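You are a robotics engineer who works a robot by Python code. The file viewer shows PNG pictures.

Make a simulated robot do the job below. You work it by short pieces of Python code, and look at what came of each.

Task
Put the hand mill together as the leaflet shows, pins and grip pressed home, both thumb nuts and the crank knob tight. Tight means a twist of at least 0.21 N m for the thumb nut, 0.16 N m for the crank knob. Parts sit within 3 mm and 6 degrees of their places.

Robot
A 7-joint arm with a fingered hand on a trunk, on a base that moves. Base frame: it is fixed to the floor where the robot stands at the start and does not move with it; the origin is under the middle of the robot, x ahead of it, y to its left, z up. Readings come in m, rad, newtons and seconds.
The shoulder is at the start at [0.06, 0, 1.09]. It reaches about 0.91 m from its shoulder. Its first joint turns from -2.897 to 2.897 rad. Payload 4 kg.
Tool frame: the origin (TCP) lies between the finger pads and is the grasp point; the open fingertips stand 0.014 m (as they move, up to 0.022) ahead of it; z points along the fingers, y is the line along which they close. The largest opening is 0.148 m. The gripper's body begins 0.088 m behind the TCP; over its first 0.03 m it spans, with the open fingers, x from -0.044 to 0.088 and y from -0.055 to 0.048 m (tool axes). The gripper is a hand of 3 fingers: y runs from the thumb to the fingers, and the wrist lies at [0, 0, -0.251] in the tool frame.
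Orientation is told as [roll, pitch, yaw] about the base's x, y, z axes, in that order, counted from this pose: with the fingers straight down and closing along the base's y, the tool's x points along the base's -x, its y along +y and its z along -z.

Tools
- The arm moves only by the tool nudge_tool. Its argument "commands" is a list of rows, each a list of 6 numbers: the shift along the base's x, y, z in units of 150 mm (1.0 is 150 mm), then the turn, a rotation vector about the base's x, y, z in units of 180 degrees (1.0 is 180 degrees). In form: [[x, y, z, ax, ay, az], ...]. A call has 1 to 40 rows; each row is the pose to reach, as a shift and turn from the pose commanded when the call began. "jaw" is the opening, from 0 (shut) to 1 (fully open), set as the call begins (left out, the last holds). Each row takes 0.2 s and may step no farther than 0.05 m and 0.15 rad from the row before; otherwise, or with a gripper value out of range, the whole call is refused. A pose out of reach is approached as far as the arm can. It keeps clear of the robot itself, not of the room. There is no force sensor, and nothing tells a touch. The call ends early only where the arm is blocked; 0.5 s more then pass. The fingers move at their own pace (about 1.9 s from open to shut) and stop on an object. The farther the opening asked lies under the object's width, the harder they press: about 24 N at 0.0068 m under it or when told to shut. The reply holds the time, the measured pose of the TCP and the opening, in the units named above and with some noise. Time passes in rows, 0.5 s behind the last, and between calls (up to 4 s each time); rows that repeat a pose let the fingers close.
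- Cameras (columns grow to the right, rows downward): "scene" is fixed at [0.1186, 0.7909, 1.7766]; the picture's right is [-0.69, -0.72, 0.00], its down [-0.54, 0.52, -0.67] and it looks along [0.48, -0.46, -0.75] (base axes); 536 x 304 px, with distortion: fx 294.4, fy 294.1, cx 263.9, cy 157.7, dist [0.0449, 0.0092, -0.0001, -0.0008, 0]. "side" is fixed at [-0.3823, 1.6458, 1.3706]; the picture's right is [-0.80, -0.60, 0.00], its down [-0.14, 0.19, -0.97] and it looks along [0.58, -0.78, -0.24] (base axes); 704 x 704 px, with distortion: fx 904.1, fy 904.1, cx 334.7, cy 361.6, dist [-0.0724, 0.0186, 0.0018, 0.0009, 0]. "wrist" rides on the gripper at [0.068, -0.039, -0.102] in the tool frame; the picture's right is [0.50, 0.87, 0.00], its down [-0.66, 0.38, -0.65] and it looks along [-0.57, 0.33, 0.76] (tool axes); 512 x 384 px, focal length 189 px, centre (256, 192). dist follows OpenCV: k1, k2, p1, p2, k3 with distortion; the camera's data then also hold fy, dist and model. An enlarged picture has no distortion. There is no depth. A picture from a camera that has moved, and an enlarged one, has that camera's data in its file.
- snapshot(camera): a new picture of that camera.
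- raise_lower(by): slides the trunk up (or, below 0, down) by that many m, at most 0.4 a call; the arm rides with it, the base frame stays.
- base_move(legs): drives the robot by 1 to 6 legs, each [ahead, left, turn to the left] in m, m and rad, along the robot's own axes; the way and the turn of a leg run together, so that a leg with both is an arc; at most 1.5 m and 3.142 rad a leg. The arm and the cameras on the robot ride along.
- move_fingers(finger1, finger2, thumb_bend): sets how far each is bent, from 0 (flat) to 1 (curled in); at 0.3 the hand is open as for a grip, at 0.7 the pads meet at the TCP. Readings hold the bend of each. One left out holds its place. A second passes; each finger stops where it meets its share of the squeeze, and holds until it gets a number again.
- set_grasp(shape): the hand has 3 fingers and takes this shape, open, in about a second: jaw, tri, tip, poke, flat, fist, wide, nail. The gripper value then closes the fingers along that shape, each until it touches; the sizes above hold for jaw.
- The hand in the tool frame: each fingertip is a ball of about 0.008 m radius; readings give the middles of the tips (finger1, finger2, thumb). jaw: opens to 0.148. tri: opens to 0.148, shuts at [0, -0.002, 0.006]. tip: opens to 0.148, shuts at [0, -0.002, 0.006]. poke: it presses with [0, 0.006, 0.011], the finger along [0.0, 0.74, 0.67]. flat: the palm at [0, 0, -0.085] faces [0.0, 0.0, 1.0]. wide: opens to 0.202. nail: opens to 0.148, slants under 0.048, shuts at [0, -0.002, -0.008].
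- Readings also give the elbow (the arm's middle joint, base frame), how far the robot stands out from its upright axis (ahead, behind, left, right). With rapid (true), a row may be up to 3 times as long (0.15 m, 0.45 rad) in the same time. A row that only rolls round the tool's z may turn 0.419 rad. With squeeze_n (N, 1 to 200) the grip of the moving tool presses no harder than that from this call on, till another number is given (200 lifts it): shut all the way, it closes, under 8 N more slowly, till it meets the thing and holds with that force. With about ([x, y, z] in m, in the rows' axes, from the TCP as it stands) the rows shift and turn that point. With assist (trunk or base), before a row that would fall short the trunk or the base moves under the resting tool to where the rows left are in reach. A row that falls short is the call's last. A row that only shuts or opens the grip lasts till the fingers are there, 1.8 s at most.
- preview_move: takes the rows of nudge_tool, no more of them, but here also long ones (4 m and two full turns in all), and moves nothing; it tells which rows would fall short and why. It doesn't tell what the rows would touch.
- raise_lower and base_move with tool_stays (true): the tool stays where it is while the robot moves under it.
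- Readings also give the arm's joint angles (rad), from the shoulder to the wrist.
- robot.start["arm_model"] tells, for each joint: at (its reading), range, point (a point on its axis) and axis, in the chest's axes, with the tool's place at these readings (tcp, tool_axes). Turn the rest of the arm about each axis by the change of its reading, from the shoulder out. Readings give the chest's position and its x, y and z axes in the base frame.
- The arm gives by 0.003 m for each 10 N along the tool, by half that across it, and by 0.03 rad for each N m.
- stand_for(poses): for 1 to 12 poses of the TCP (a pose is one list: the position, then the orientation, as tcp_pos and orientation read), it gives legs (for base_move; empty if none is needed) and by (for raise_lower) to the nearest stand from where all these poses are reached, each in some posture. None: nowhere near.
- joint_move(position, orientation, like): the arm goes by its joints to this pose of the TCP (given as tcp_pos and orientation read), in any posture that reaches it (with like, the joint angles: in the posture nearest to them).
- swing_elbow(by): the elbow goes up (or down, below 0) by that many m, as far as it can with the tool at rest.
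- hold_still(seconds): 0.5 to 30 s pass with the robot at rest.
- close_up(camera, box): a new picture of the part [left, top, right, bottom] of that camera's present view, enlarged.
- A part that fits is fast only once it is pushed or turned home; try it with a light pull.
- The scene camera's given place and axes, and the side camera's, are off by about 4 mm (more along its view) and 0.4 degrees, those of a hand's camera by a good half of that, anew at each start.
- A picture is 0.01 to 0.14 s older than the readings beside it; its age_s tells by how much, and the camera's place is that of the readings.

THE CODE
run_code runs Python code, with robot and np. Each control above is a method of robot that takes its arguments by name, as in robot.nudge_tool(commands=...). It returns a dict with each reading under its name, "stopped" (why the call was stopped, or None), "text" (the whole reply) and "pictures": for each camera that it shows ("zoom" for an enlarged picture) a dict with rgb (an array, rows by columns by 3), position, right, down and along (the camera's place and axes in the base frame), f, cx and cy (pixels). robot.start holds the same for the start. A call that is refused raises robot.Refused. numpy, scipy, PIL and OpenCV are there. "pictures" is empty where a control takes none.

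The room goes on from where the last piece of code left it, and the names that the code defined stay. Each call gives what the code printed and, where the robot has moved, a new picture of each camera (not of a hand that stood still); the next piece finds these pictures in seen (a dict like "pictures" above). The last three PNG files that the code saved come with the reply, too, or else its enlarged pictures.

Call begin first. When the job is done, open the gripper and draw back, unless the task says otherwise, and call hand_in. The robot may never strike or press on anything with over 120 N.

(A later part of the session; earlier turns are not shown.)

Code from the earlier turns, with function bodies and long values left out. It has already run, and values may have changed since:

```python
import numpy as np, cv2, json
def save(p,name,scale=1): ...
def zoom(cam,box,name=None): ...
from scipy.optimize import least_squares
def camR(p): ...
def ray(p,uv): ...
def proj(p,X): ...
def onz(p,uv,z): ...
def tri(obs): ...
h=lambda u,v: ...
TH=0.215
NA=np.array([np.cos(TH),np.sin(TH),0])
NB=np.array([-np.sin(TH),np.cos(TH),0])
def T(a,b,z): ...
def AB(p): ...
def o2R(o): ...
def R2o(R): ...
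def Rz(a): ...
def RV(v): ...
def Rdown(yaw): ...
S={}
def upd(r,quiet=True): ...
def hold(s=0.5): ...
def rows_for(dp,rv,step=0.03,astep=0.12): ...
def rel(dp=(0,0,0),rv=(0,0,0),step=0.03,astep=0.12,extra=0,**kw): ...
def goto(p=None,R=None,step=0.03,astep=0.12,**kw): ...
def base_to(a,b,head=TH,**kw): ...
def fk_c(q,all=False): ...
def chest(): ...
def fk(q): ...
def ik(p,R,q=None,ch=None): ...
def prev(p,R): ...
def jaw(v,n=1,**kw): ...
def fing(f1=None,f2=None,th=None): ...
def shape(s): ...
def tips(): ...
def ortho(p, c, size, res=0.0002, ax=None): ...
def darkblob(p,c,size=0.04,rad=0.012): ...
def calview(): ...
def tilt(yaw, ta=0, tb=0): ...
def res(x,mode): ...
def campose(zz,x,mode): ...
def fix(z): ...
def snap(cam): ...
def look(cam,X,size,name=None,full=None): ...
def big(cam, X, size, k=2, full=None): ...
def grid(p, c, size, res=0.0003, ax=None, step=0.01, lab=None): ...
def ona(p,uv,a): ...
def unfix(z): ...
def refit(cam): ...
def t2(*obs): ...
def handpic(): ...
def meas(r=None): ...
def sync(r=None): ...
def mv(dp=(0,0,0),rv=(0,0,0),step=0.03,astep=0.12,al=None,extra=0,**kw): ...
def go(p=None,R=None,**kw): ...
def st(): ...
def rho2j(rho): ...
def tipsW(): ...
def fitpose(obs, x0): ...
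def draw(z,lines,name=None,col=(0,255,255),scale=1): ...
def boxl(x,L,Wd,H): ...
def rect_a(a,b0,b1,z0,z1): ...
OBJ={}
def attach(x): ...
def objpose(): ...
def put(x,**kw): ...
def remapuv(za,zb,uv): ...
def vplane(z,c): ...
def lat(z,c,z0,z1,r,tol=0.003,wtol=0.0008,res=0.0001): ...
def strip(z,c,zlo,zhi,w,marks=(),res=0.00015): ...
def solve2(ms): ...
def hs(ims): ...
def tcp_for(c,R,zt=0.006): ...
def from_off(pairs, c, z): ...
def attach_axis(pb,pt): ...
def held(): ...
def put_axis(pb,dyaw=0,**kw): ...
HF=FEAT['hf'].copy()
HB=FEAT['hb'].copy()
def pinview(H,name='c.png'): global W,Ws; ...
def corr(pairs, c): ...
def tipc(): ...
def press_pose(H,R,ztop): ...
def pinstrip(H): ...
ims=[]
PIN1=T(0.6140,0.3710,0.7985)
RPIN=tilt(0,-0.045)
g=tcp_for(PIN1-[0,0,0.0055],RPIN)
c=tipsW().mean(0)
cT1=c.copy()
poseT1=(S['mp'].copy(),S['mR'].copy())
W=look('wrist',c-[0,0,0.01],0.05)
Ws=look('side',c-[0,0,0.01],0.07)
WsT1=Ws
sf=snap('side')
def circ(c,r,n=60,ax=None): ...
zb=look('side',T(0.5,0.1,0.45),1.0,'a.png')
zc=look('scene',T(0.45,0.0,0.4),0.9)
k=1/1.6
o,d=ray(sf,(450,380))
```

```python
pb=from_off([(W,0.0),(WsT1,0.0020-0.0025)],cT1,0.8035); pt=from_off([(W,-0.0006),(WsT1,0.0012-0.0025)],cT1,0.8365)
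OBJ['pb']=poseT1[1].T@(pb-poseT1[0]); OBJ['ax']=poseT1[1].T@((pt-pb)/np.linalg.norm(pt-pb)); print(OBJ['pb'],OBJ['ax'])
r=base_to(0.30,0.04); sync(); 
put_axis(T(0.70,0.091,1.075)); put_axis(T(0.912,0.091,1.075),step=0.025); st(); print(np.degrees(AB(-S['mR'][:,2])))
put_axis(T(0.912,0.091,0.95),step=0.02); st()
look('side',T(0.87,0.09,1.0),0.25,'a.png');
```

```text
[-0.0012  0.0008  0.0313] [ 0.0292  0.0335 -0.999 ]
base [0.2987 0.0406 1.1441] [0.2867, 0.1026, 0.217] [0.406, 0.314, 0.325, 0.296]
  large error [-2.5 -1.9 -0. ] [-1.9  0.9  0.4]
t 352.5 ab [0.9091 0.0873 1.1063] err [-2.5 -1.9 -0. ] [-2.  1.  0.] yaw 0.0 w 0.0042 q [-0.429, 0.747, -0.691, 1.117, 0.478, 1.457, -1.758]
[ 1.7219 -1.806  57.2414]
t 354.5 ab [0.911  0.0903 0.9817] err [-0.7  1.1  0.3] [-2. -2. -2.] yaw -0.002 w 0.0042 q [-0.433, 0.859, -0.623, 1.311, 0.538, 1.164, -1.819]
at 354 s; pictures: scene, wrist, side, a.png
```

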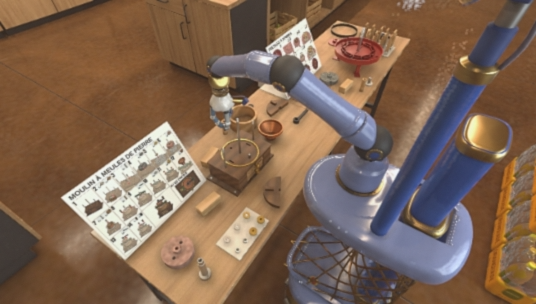

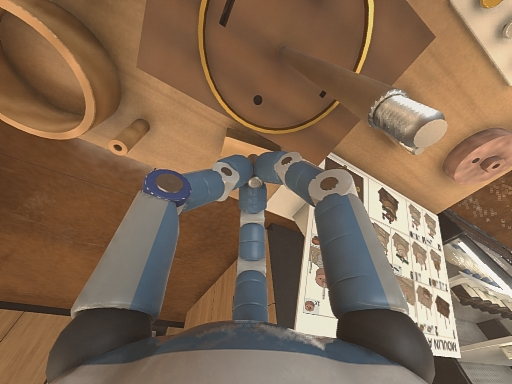

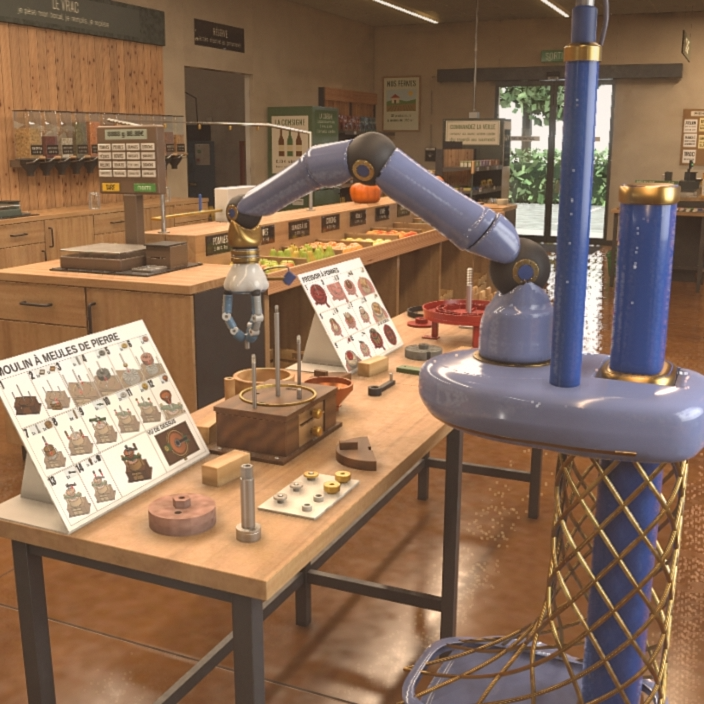

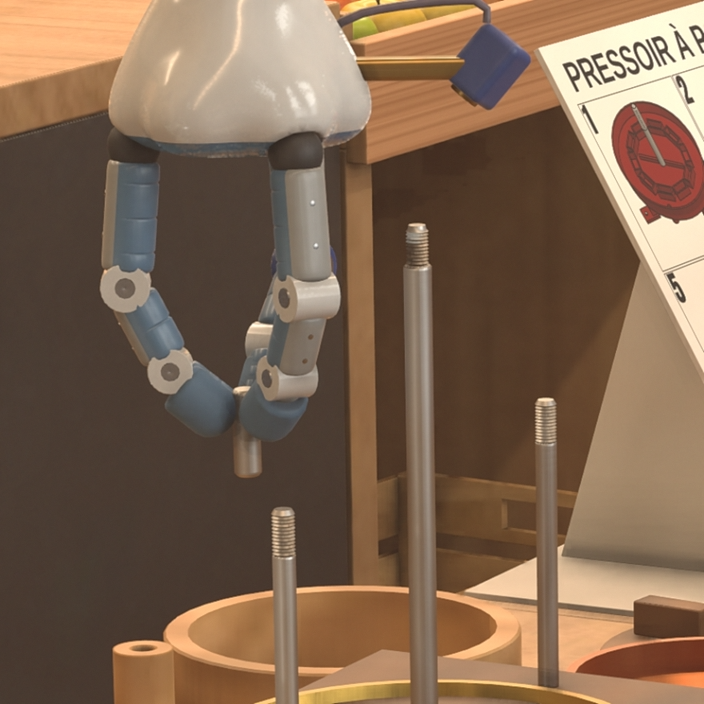

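```python
put_axis(HB+T(0.012,0,0.04),step=0.012); st()
put_axis(HB+T(0.003,0,0.018),step=0.006); put_axis(HB+T(0.0,0,0.012),step=0.004); st(); print(np.degrees(AB(-S['mR'][:,2])))
pinview(HB)
for z in (W,Ws):
    m=lat(z,HB,HB[2]-0.0003,HB[2]+0.0003,0.0052); print('hole',round(m['off']*1000,2),round(m['r']*1000,2))
m=lat(Ws,HB,HB[2]+0.015,HB[2]+0.022,0.005); print('pin',round(m['off']*1000,2),round(m['r']*1000,2))
```

```text
t 356.0 ab [0.9038 0.0877 0.9275] err [ 1.  -1.2  0.5] [5. 1. 1.] yaw 0.0 w 0.0042 q [-0.426, 0.925, -0.6, 1.379, 0.595, 1.051, -1.873]
t 358.1 ab [0.8922 0.0898 0.8987] err [ 1.4  0.9 -0.4] [-1. -2.  0.] yaw 0.0 w 0.0042 q [-0.435, 0.937, -0.574, 1.452, 0.607, 0.96, -1.89]
[ 1.559  -1.8393 57.245 ]
hole -0.2 5.21
hole 0.46 4.41
pin -2.18 5.43
at 358 s; pictures: scene, wrist, side, c.png
```

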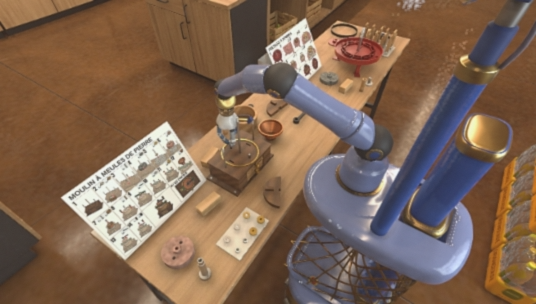

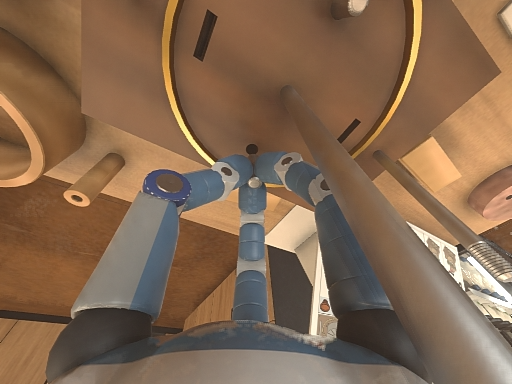

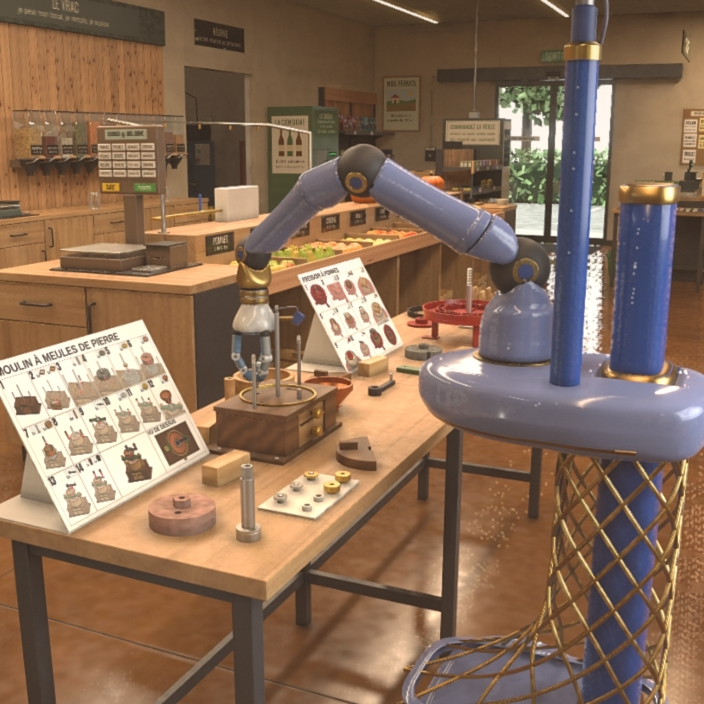

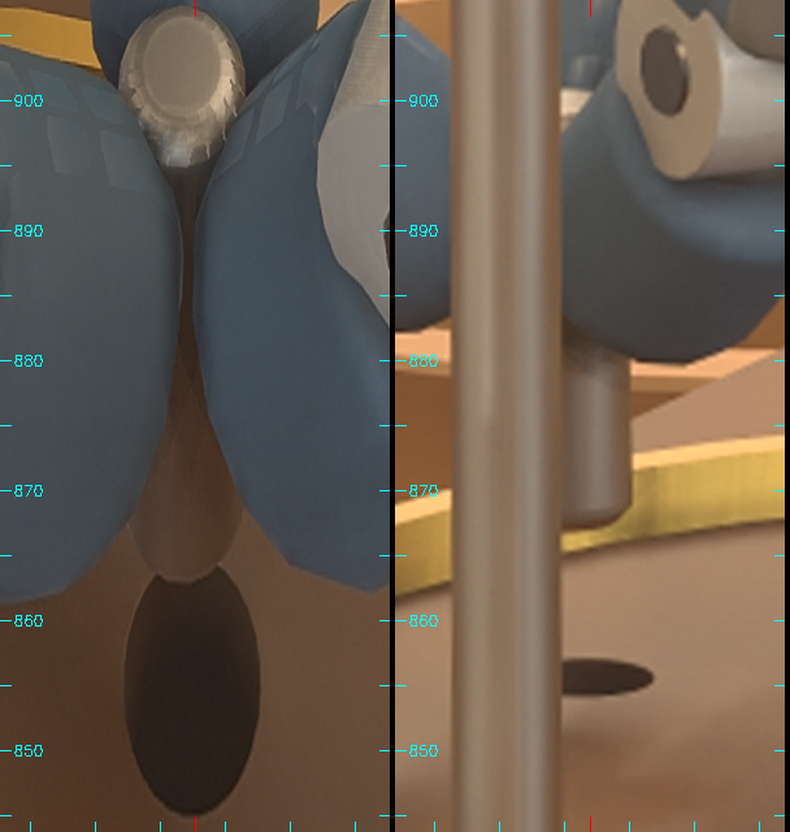

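```python
mv(corr([(W,-0.00065),(Ws,-0.0015)],HB)+[0,0,-0.008],step=0.003,al=0); st()
pinview(HB)
```

```text
t 359.0 ab [0.8906 0.0878 0.8905] err [ 0.3  0.  -0.4] [-1. -0. -0.] yaw -0.0 w 0.0042 q [-0.429, 0.946, -0.565, 1.464, 0.613, 0.939, -1.899]
at 359 s; pictures: scene, wrist, side, c.png
```

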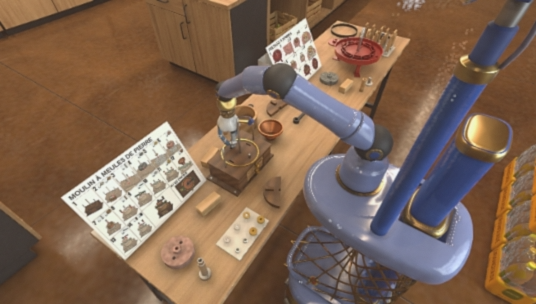

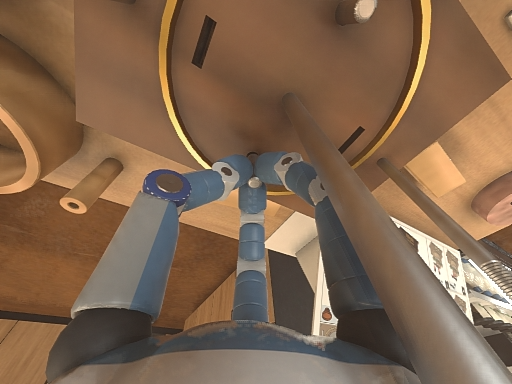

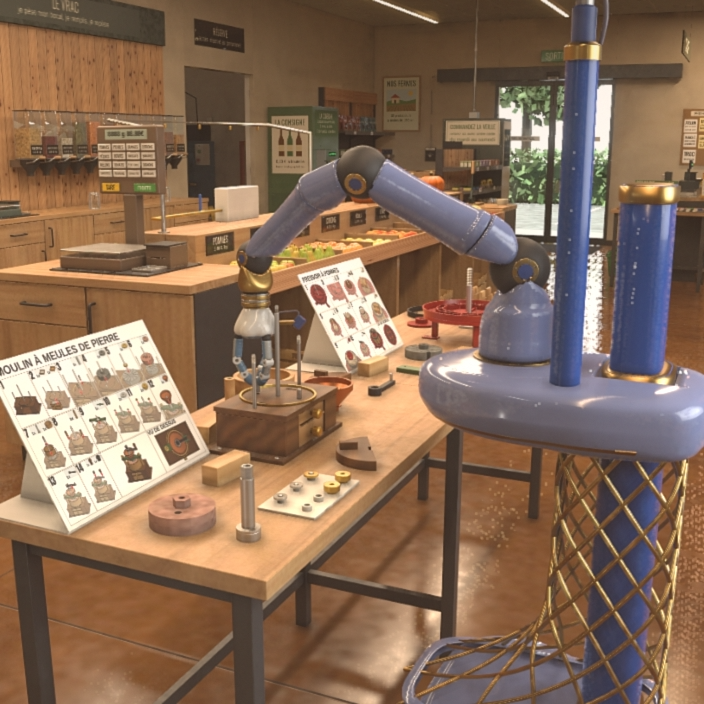

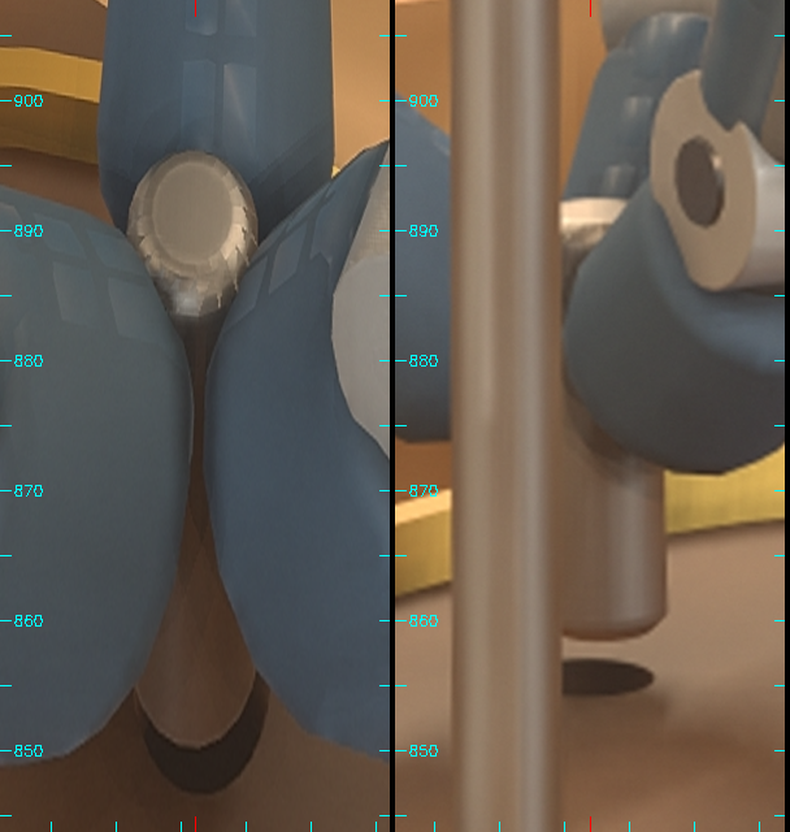

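```python
mv(corr([(W,-0.0005),(Ws,0.0008)],HB)+[0,0,-0.0015],step=0.002,al=0); st()
pinview(HB)
```

```text
t 359.5 ab [0.8917 0.0878 0.8894] err [ 0.4 -0.  -0.1] [-1. -1.  0.] yaw 0.0 w 0.0042 q [-0.428, 0.951, -0.564, 1.456, 0.613, 0.941, -1.897]
at 360 s; pictures: scene, wrist, side, c.png
```

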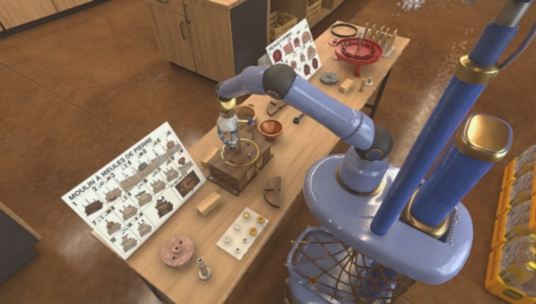

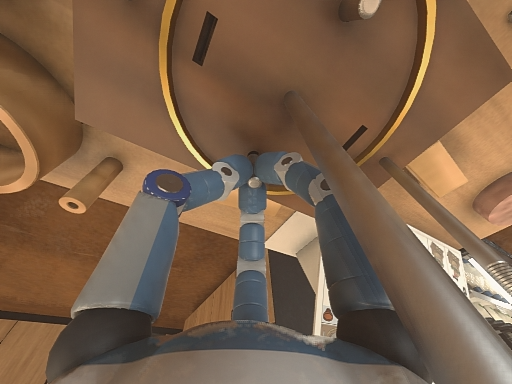

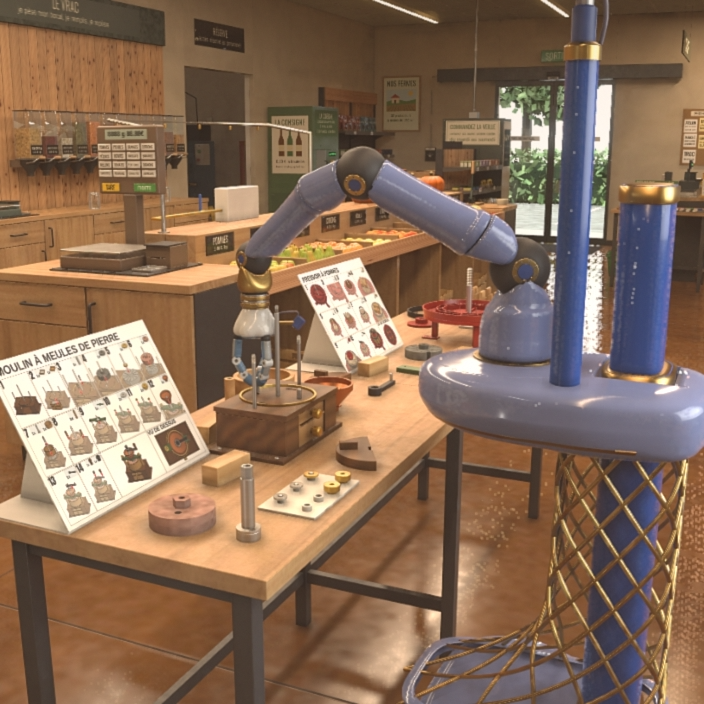

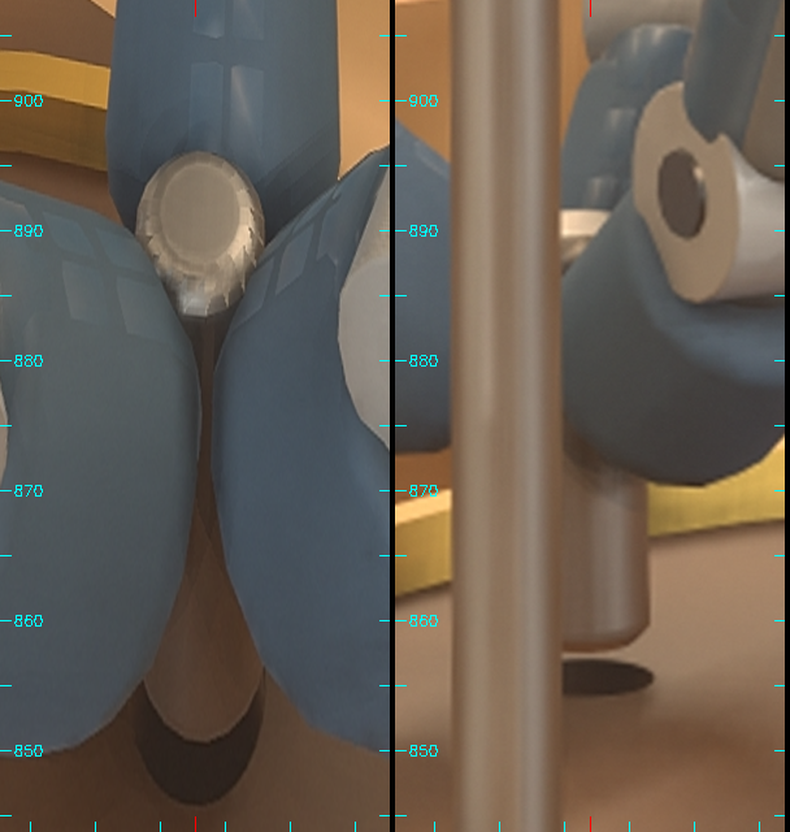

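```python
mv(corr([(W,0.0002),(Ws,0.0)],HB)+[0,0,-0.003],step=0.0015,al=0); st()
for i in range(3):
    mv((0,0,-0.0025),step=0.0015,al=0); st(); print(tips().ravel())
    if S['err'][2]>1.8: break
pinview(HB)
```

```text
t 360.4 ab [0.8915 0.0876 0.8865] err [ 0.4 -0.3  0. ] [-2. -2. -0.] yaw -0.0 w 0.0045 q [-0.426, 0.955, -0.56, 1.459, 0.614, 0.935, -1.899]
t 361.1 ab [0.8924 0.088  0.884 ] err [ 1.3 -0.   0.1] [-1. -2. -0.] yaw -0.0 w 0.0045 q [-0.424, 0.958, -0.559, 1.456, 0.616, 0.932, -1.899]
[ 0.009   0.0058  0.0064 -0.0095  0.0062  0.0065 -0.0005 -0.0077  0.0053]
t 361.9 ab [0.8923 0.0883 0.8828] err [1.2 0.3 1.3] [-1. -3. -0.] yaw -0.0 w 0.0049 q [-0.422, 0.963, -0.555, 1.456, 0.616, 0.929, -1.899]
[ 0.0092  0.0062  0.0052 -0.0095  0.0062  0.0065 -0.0005 -0.0077  0.0053]
t 362.4 ab [0.8922 0.0879 0.8819] err [ 1.  -0.1  2.9] [-1. -3. -0.] yaw -0.0 w 0.0045 q [-0.421, 0.965, -0.553, 1.454, 0.618, 0.927, -1.899]
[ 0.0092  0.0062  0.0052 -0.0095  0.0062  0.0065 -0.0006 -0.0077  0.0057]
at 362 s; pictures: scene, wrist, side, c.png
```

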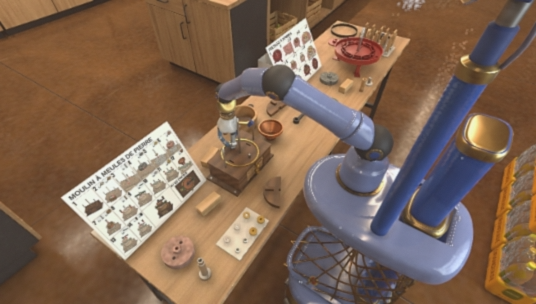

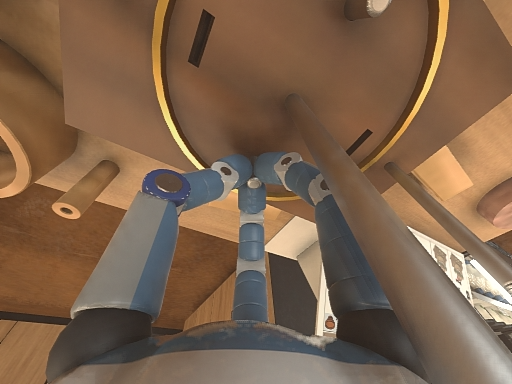

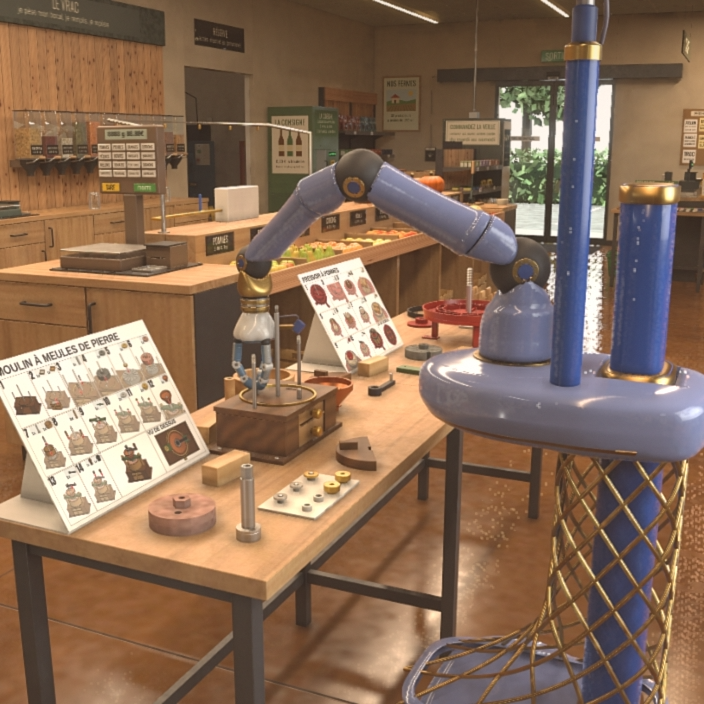

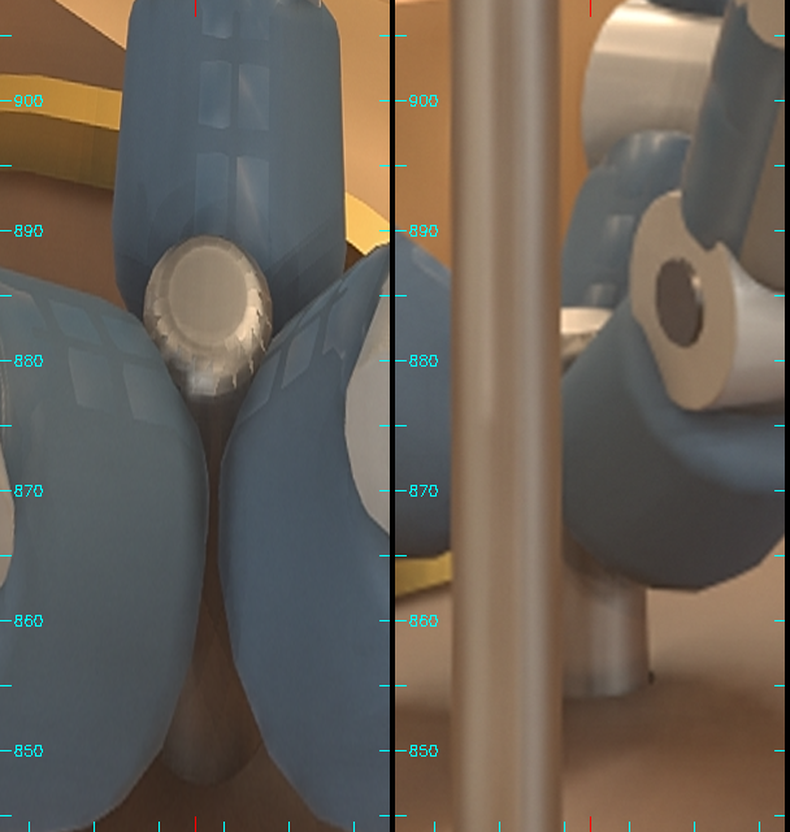

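```python
mv((0,0,0.0025),al=0); jaw(rho2j(0.018)); mv((0,0,0.024),step=0.006); 
jaw(0,squeeze_n=200); print(tips().ravel())
RPR=tilt(0,-0.045)
go(press_pose(HB,RPR,0.891),RPR); go(press_pose(HB,RPR,0.888),RPR); st()
ims=[pinstrip(HB)]
for i in range(8):
    mv((0,0,-0.003 if i<5 else -0.002),step=0.0015,al=0); st(); 
    if i>=3: ims.append(pinstrip(HB))
    if S['err'][2]>8.0: break
print(tips().ravel())
mv((0,0,0.022),step=0.004,al=0); st(); ims.append(pinstrip(HB)); save(hs(ims),'a.png')
```

```text
[ 0.0077  0.0047  0.0055 -0.006   0.0039  0.0062 -0.0002 -0.0064  0.0059]
t 367.8 ab [0.8938 0.0898 0.9003] err [ 1.4 -0.5 -0.7] [ 1. -2. -3.] yaw -0.003 w 0.0 q [-0.457, 0.958, -0.6, 1.419, 0.586, 0.993, -1.855]
t 368.6 ab [0.893  0.0894 0.8977] err [ 0.1 -0.7 -0. ] [-0. -1. -2.] yaw -0.003 w 0.0 q [-0.456, 0.96, -0.597, 1.424, 0.588, 0.986, -1.859]
t 369.2 ab [0.8932 0.0895 0.8973] err [ 0.4 -0.7  2.6] [ 1. -3. -2.] yaw -0.002 w 0.0 q [-0.454, 0.962, -0.595, 1.422, 0.59, 0.983, -1.859]
t 369.9 ab [0.8943 0.0906 0.8959] err [1.5 0.4 4.1] [ 0. -7. -2.] yaw -0.003 w 0.0 q [-0.454, 0.962, -0.593, 1.422, 0.59, 0.979, -1.857]
t 370.8 ab [0.8933 0.0898 0.8936] err [ 0.4 -0.3  4.9] [-0. -4. -1.] yaw -0.002 w 0.0 q [-0.45, 0.969, -0.59, 1.421, 0.592, 0.974, -1.861]
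t 371.3 ab [0.8938 0.0894 0.8922] err [ 0.9 -0.7  6.4] [-1. -6. -2.] yaw -0.002 w 0.0 q [-0.449, 0.97, -0.586, 1.421, 0.592, 0.97, -1.861]
t 371.9 ab [0.8935 0.0895 0.892 ] err [ 0.6 -0.6  8.2] [ 0. -8. -1.] yaw -0.002 w 0.0 q [-0.449, 0.97, -0.585, 1.422, 0.592, 0.967, -1.861]
[ 0.0069  0.0026  0.0062 -0.0038  0.0036  0.006   0.0001 -0.0049  0.006 ]
t 373.5 ab [0.8931 0.0912 0.9057] err [ 0.2  1.1 -0.1] [-0. -0. -2.] yaw -0.002 w 0.0 q [-0.456, 0.942, -0.592, 1.426, 0.571, 0.995, -1.845]
at 374 s; pictures: scene, wrist, side, a.png
```

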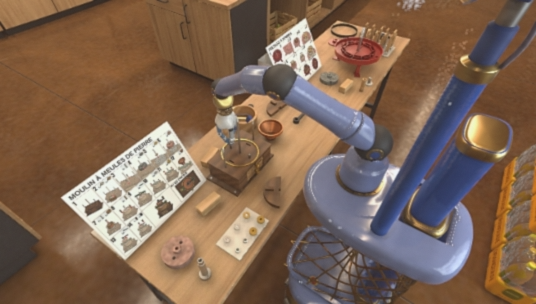

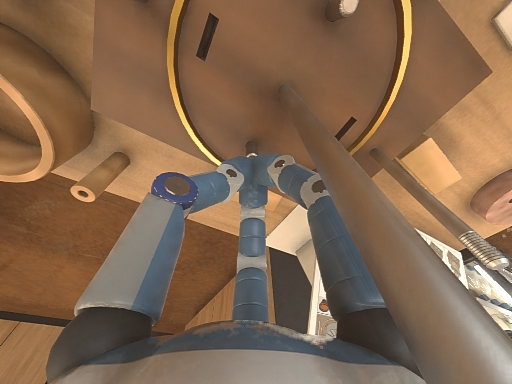

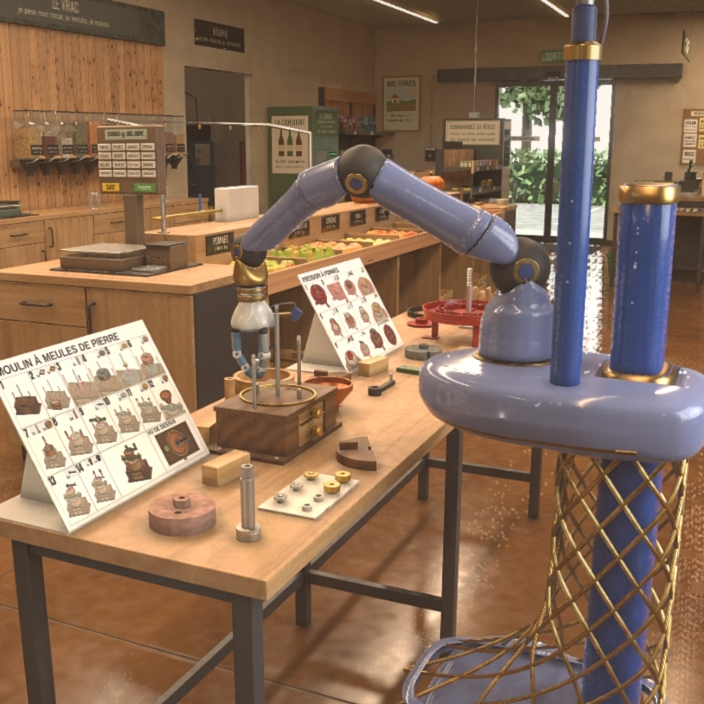

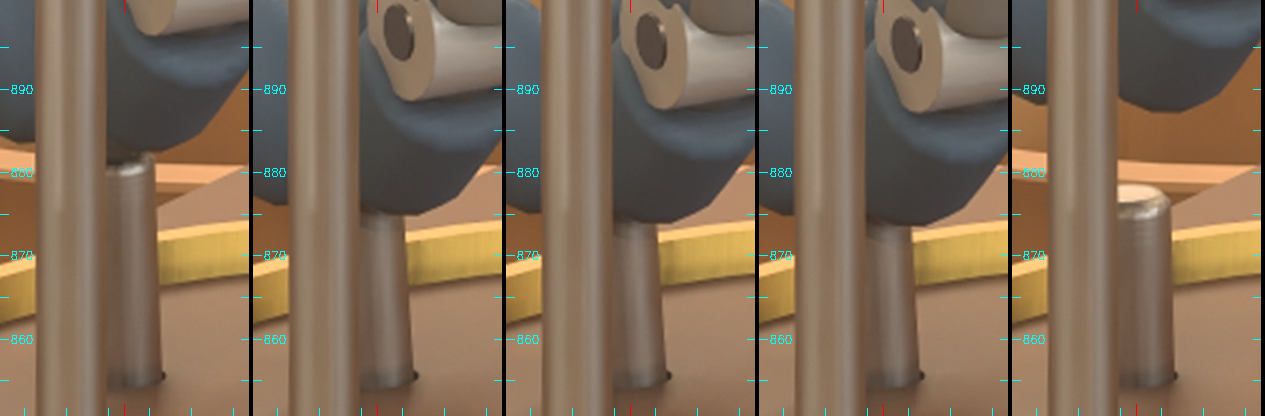

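```python
go(T(0.905,0.091,0.93),RPR,step=0.01); go(T(0.91,0.091,1.09),RPR,step=0.02); go(T(0.88,-0.12,1.09),Rdown(TH-0.52)); shape('wide')
go(T(0.90,-0.16,0.96),Rdown(TH-0.52)); st()
B1=big('wrist',T(0.95,-0.15,0.80),0.3); save(B1,'a.png')
go(T(0.80,-0.25,0.96),Rdown(TH+0.2)); st()
B2=big('wrist',T(0.93,-0.16,0.80),0.3); save(B2,'b.png')
```

```text
t 381.5 ab [ 0.8996 -0.1597  0.9597] err [-0.4  0.3 -0.3] [-3.  4.  5.] yaw -0.515 w 0.2009 q [-0.037, 0.977, -0.735, 1.227, 0.646, 1.173, -1.77]
t 383.2 ab [ 0.7988 -0.2503  0.9596] err [-1.2 -0.3 -0.4] [ 3. -5.  2.] yaw 0.202 w 0.2009 q [0.199, 0.796, -0.599, 1.506, 0.51, 0.997, -2.709]
at 383 s; pictures: scene, wrist, side, a.png, b.png
```

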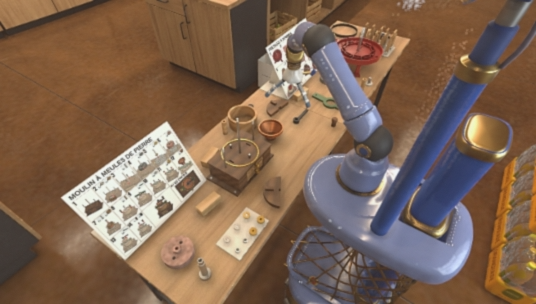

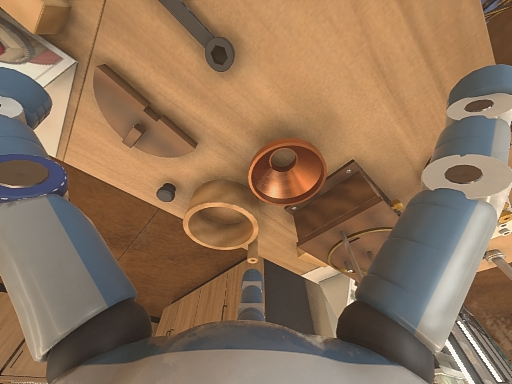

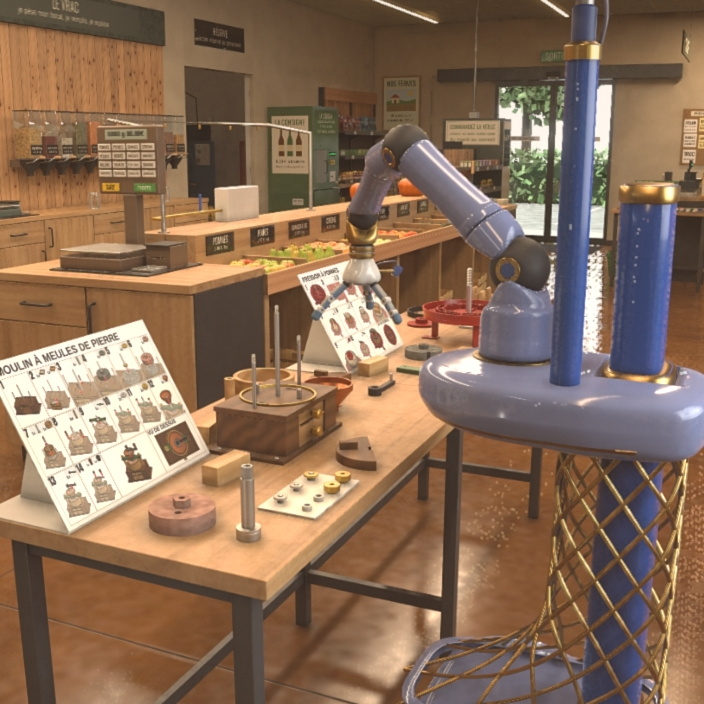

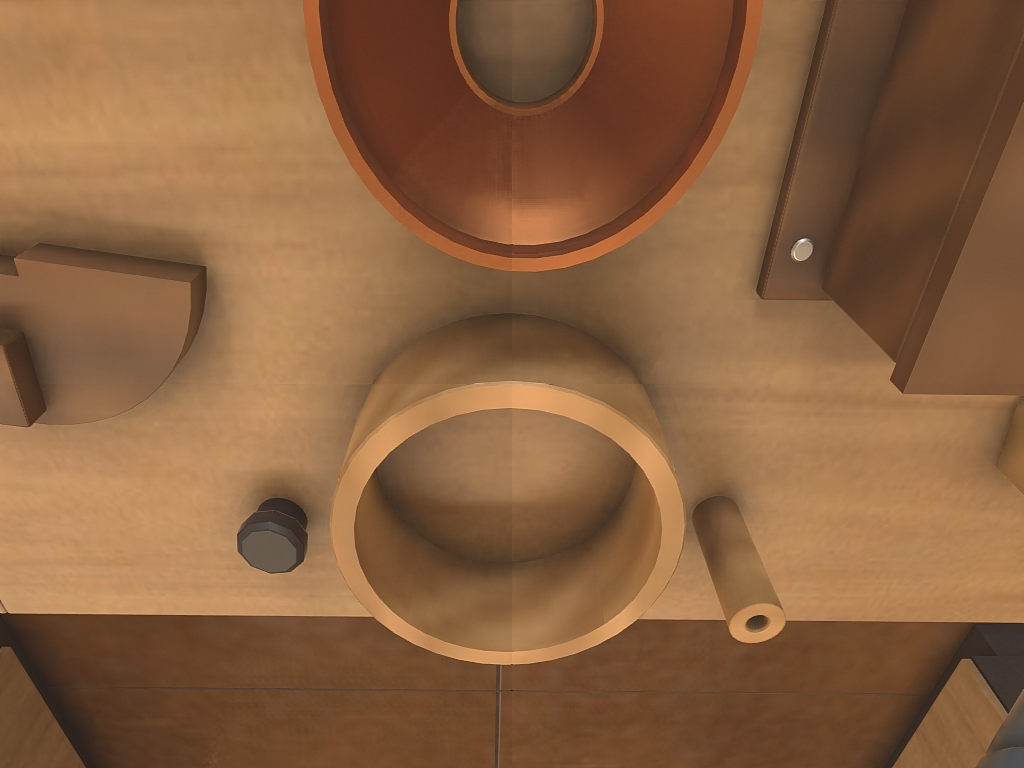

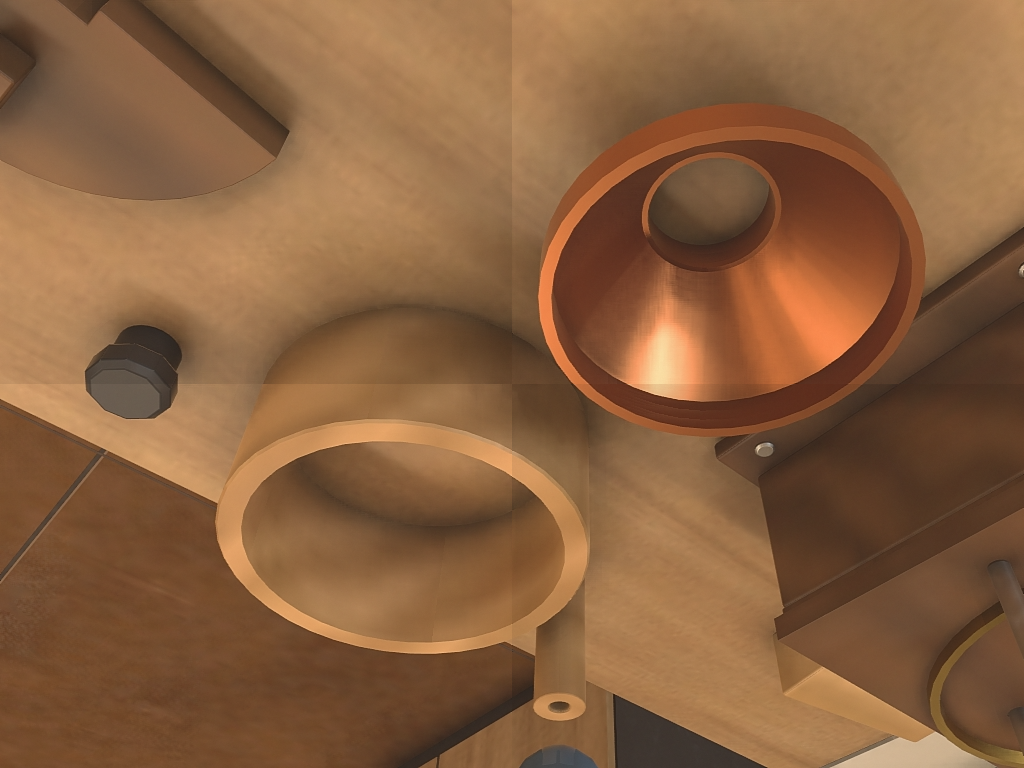

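```python
def fitcirc(obs,c0,r0,fixz=False):
    def f(x):
        out=[]
        for z,pts in obs:
            for uv in pts:
                P=onz(z,uv,c0[2] if fixz else x[2]); out.append((np.hypot(*(P[:2]-x[:2]))-x[3])*1000)
        return np.r_[out,(x[2]-c0[2])*1]
    s=least_squares(f,np.r_[c0,r0],x_scale=1e-3); return s.x[:3],s.x[3],np.abs(s.fun).max()
def edgecirc(z,c,r,tol=0.002,angs=None,n=90,res=0.0001):
    # edge points near a horizontal circle, as pixel coords
    t=np.linspace(0,2*np.pi,n,endpoint=False) if angs is None else np.radians(np.concatenate([np.arange(a,b,4.) for a,b in angs]))
    rr=np.arange(r-tol,r+tol,res); U=np.cos(t)[:,None]*NA+np.sin(t)[:,None]*NB
    X=np.array(c)+rr[None,:,None]*U[:,None,:]; uv=proj(z,X.reshape(-1,3)).reshape(len(t),len(rr),2).astype(np.float32)
    H,Wd_=z['rgb'].shape[:2]; ok=((uv[...,0]>1)&(uv[...,0]<Wd_-2)&(uv[...,1]>1)&(uv[...,1]<H-2)).all(1)
    im=cv2.remap(np.asarray(z['rgb']).astype(np.float32),uv[...,0],uv[...,1],cv2.INTER_LINEAR)
    from scipy.ndimage import gaussian_filter1d as gf
    g=np.linalg.norm(gf(im,2,axis=1,order=1),axis=2); i=g.argmax(1); ok&=(i>0)&(i<len(rr)-1)
    return uv[np.arange(len(t)),i][ok]
def autocirc(pics,c,r,tol=0.002,fixz=True,angs=None,it=2):
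    c=np.array(c,float)
    for k in range(it):
        obs=[(z,edgecirc(z,c,r,tol/(k+1),angs)) for z in pics]
        rays=[(ray(z,uv)) for z,pts in obs for uv in pts]; O=np.array([q[0] for q in rays]); Dd=np.array([q[1] for q in rays])
        z0=c[2]
        def f(x):
            P=O+Dd*(((z0 if fixz else x[2])-O[:,2])/Dd[:,2])[:,None]; return np.r_[(np.hypot(*(P[:,:2]-x[:2]).T)-x[3])*1000,(x[2]-z0)]
        s=least_squares(f,np.r_[c,r],x_scale=1e-3,loss='cauchy',f_scale=0.2); c=s.x[:3].copy(); r=s.x[3]
        if fixz: c[2]=z0
    return c,r,(np.abs(s.fun)<0.3).mean()
c,r,e=fitcirc([(B1,[(331,530),(508,665),(686,520),(508,382)]),(B2,[(217,520),(420,654),(590,555),(380,419)])],T(1.02,-0.15,0.82),0.07); print('hoop',AB(c),r,e)
HOOP,rh,q=autocirc([B1,B2],c,r,fixz=False); print(AB(HOOP),rh,q); print('inner',autocirc([B1,B2],HOOP,rh-0.009))
c,r,e=fitcirc([(B1,[(305,10),(365,188),(520,272),(700,195),(762,5)]),(B2,[(539,300),(720,437),(926,260),(760,126)])],T(0.86,-0.15,0.82),0.06); print('hopper',AB(c),r,e)
HOP,rp,q=autocirc([B1,B2],c,r,fixz=False); print(AB(HOP),rp,q)
print('spacer1',t2((B1,(757,623)),(B2,(559,707))),'knob',t2((B1,(269,552)),(B2,(126,394))))
go(T(0.66,-0.15,1.0),Rdown(TH-0.52)); 
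base_to(0.25,0.04); base_to(0.25,-0.55); sync(); st()
go(T(0.76,-0.62,0.94),Rdown(TH-0.52)); st()
C1=big('wrist',T(0.76,-0.62,0.78),0.34); save(C1,'a.png')
```

```text
hoop [ 1.0081 -0.1509  0.8274] 0.07357428536037565 0.5202874435221716
[ 1.0078 -0.1515  0.8273] 0.0735736379703043 0.7182320441988951
inner (array([1.0176, 0.0675, 0.8273]), np.float64(0.06385053755562423), np.float64(0.7292817679558011))
hopper [ 0.8385 -0.1473  0.8267] 0.05985038194964759 2.270162879205638
[ 0.8374 -0.1485  0.8283] 0.05911193324790136 0.9785714285714285
spacer1 ([1.0373, -0.0436, 0.8421], 0.2) knob ([1.0429, -0.2668, 0.79], 0.2)
base [0.25   0.0403 1.1445] [0.2359, 0.0943, 0.216] [0.482, 0.324, 0.324, 0.3]
base [ 0.2546 -0.5532  1.1436] [0.3674, -0.4839, 0.231] [0.481, 0.324, 0.325, 0.299]
t 390.3 ab [ 0.659  -0.1522  1.0008] err [-1.  -2.2  0.8] [ 2. -6. -3.] yaw -0.523 w 0.2009 q [-0.283, 0.372, -0.984, 2.171, 0.438, 0.808, -2.03]
t 392.3 ab [ 0.7606 -0.6207  0.94  ] err [ 0.6 -0.7  0. ] [ 1.  4. -1.] yaw -0.521 w 0.2009 q [-0.408, 0.705, -0.754, 1.854, 0.635, 0.845, -1.707]
at 392 s; pictures: scene, wrist, side, a.png
```

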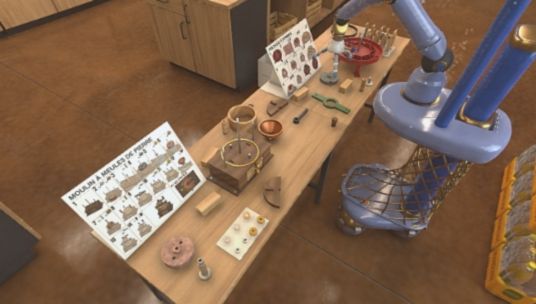

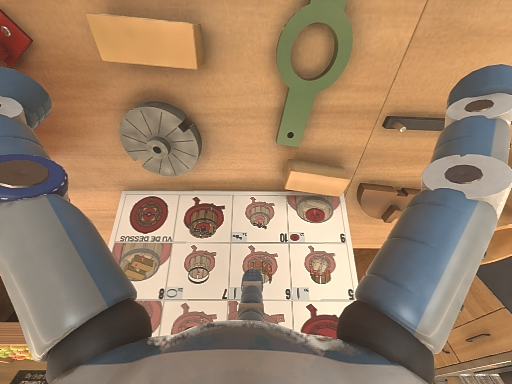

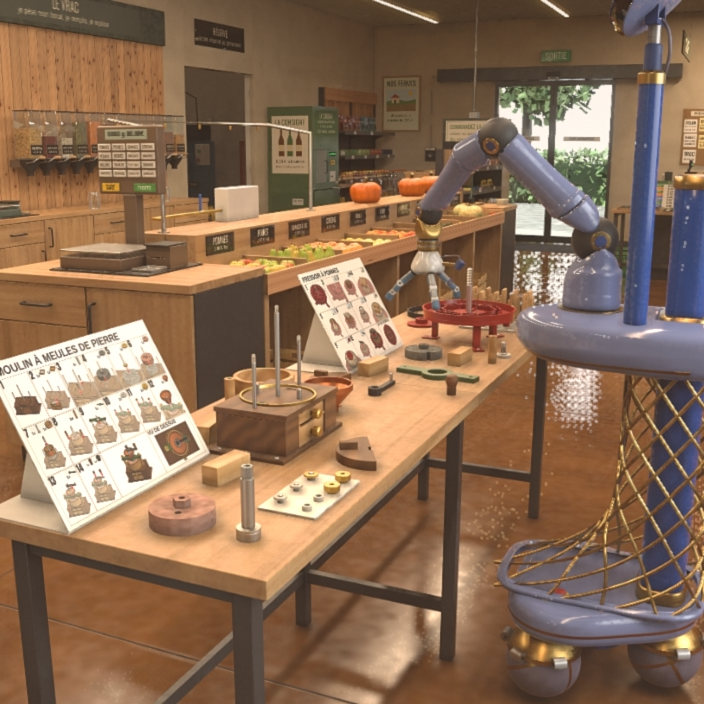

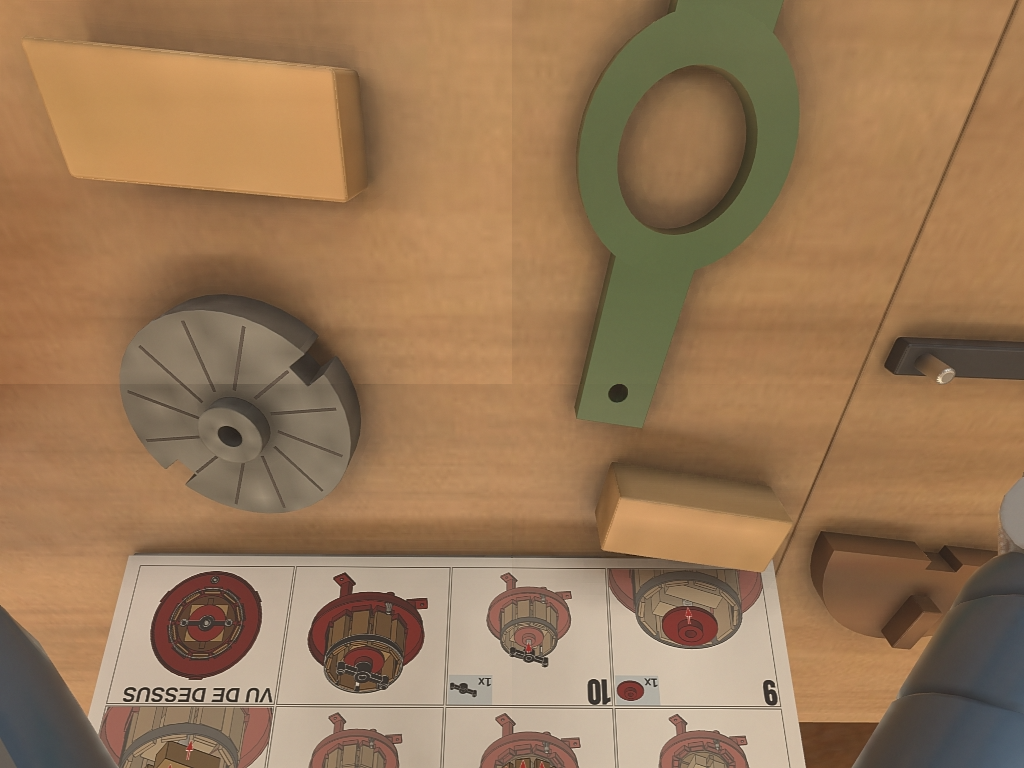

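```python
go(T(0.74,-0.755,0.89),Rdown(TH-0.52)); st()
C2=big('wrist',T(0.80,-0.75,0.785),0.16); save(C2,'a.png')
Cs=look('side',T(0.81,-0.75,0.785),0.15,'b.png')
```

```text
t 393.8 ab [ 0.741  -0.753   0.8884] err [ 1.   2.  -1.6] [ 4. -5.  3.] yaw -0.517 w 0.2009 q [-0.038, 0.834, -0.67, 1.785, 0.721, 0.78, -2.047]
at 394 s; pictures: scene, wrist, side, a.png, b.png
```

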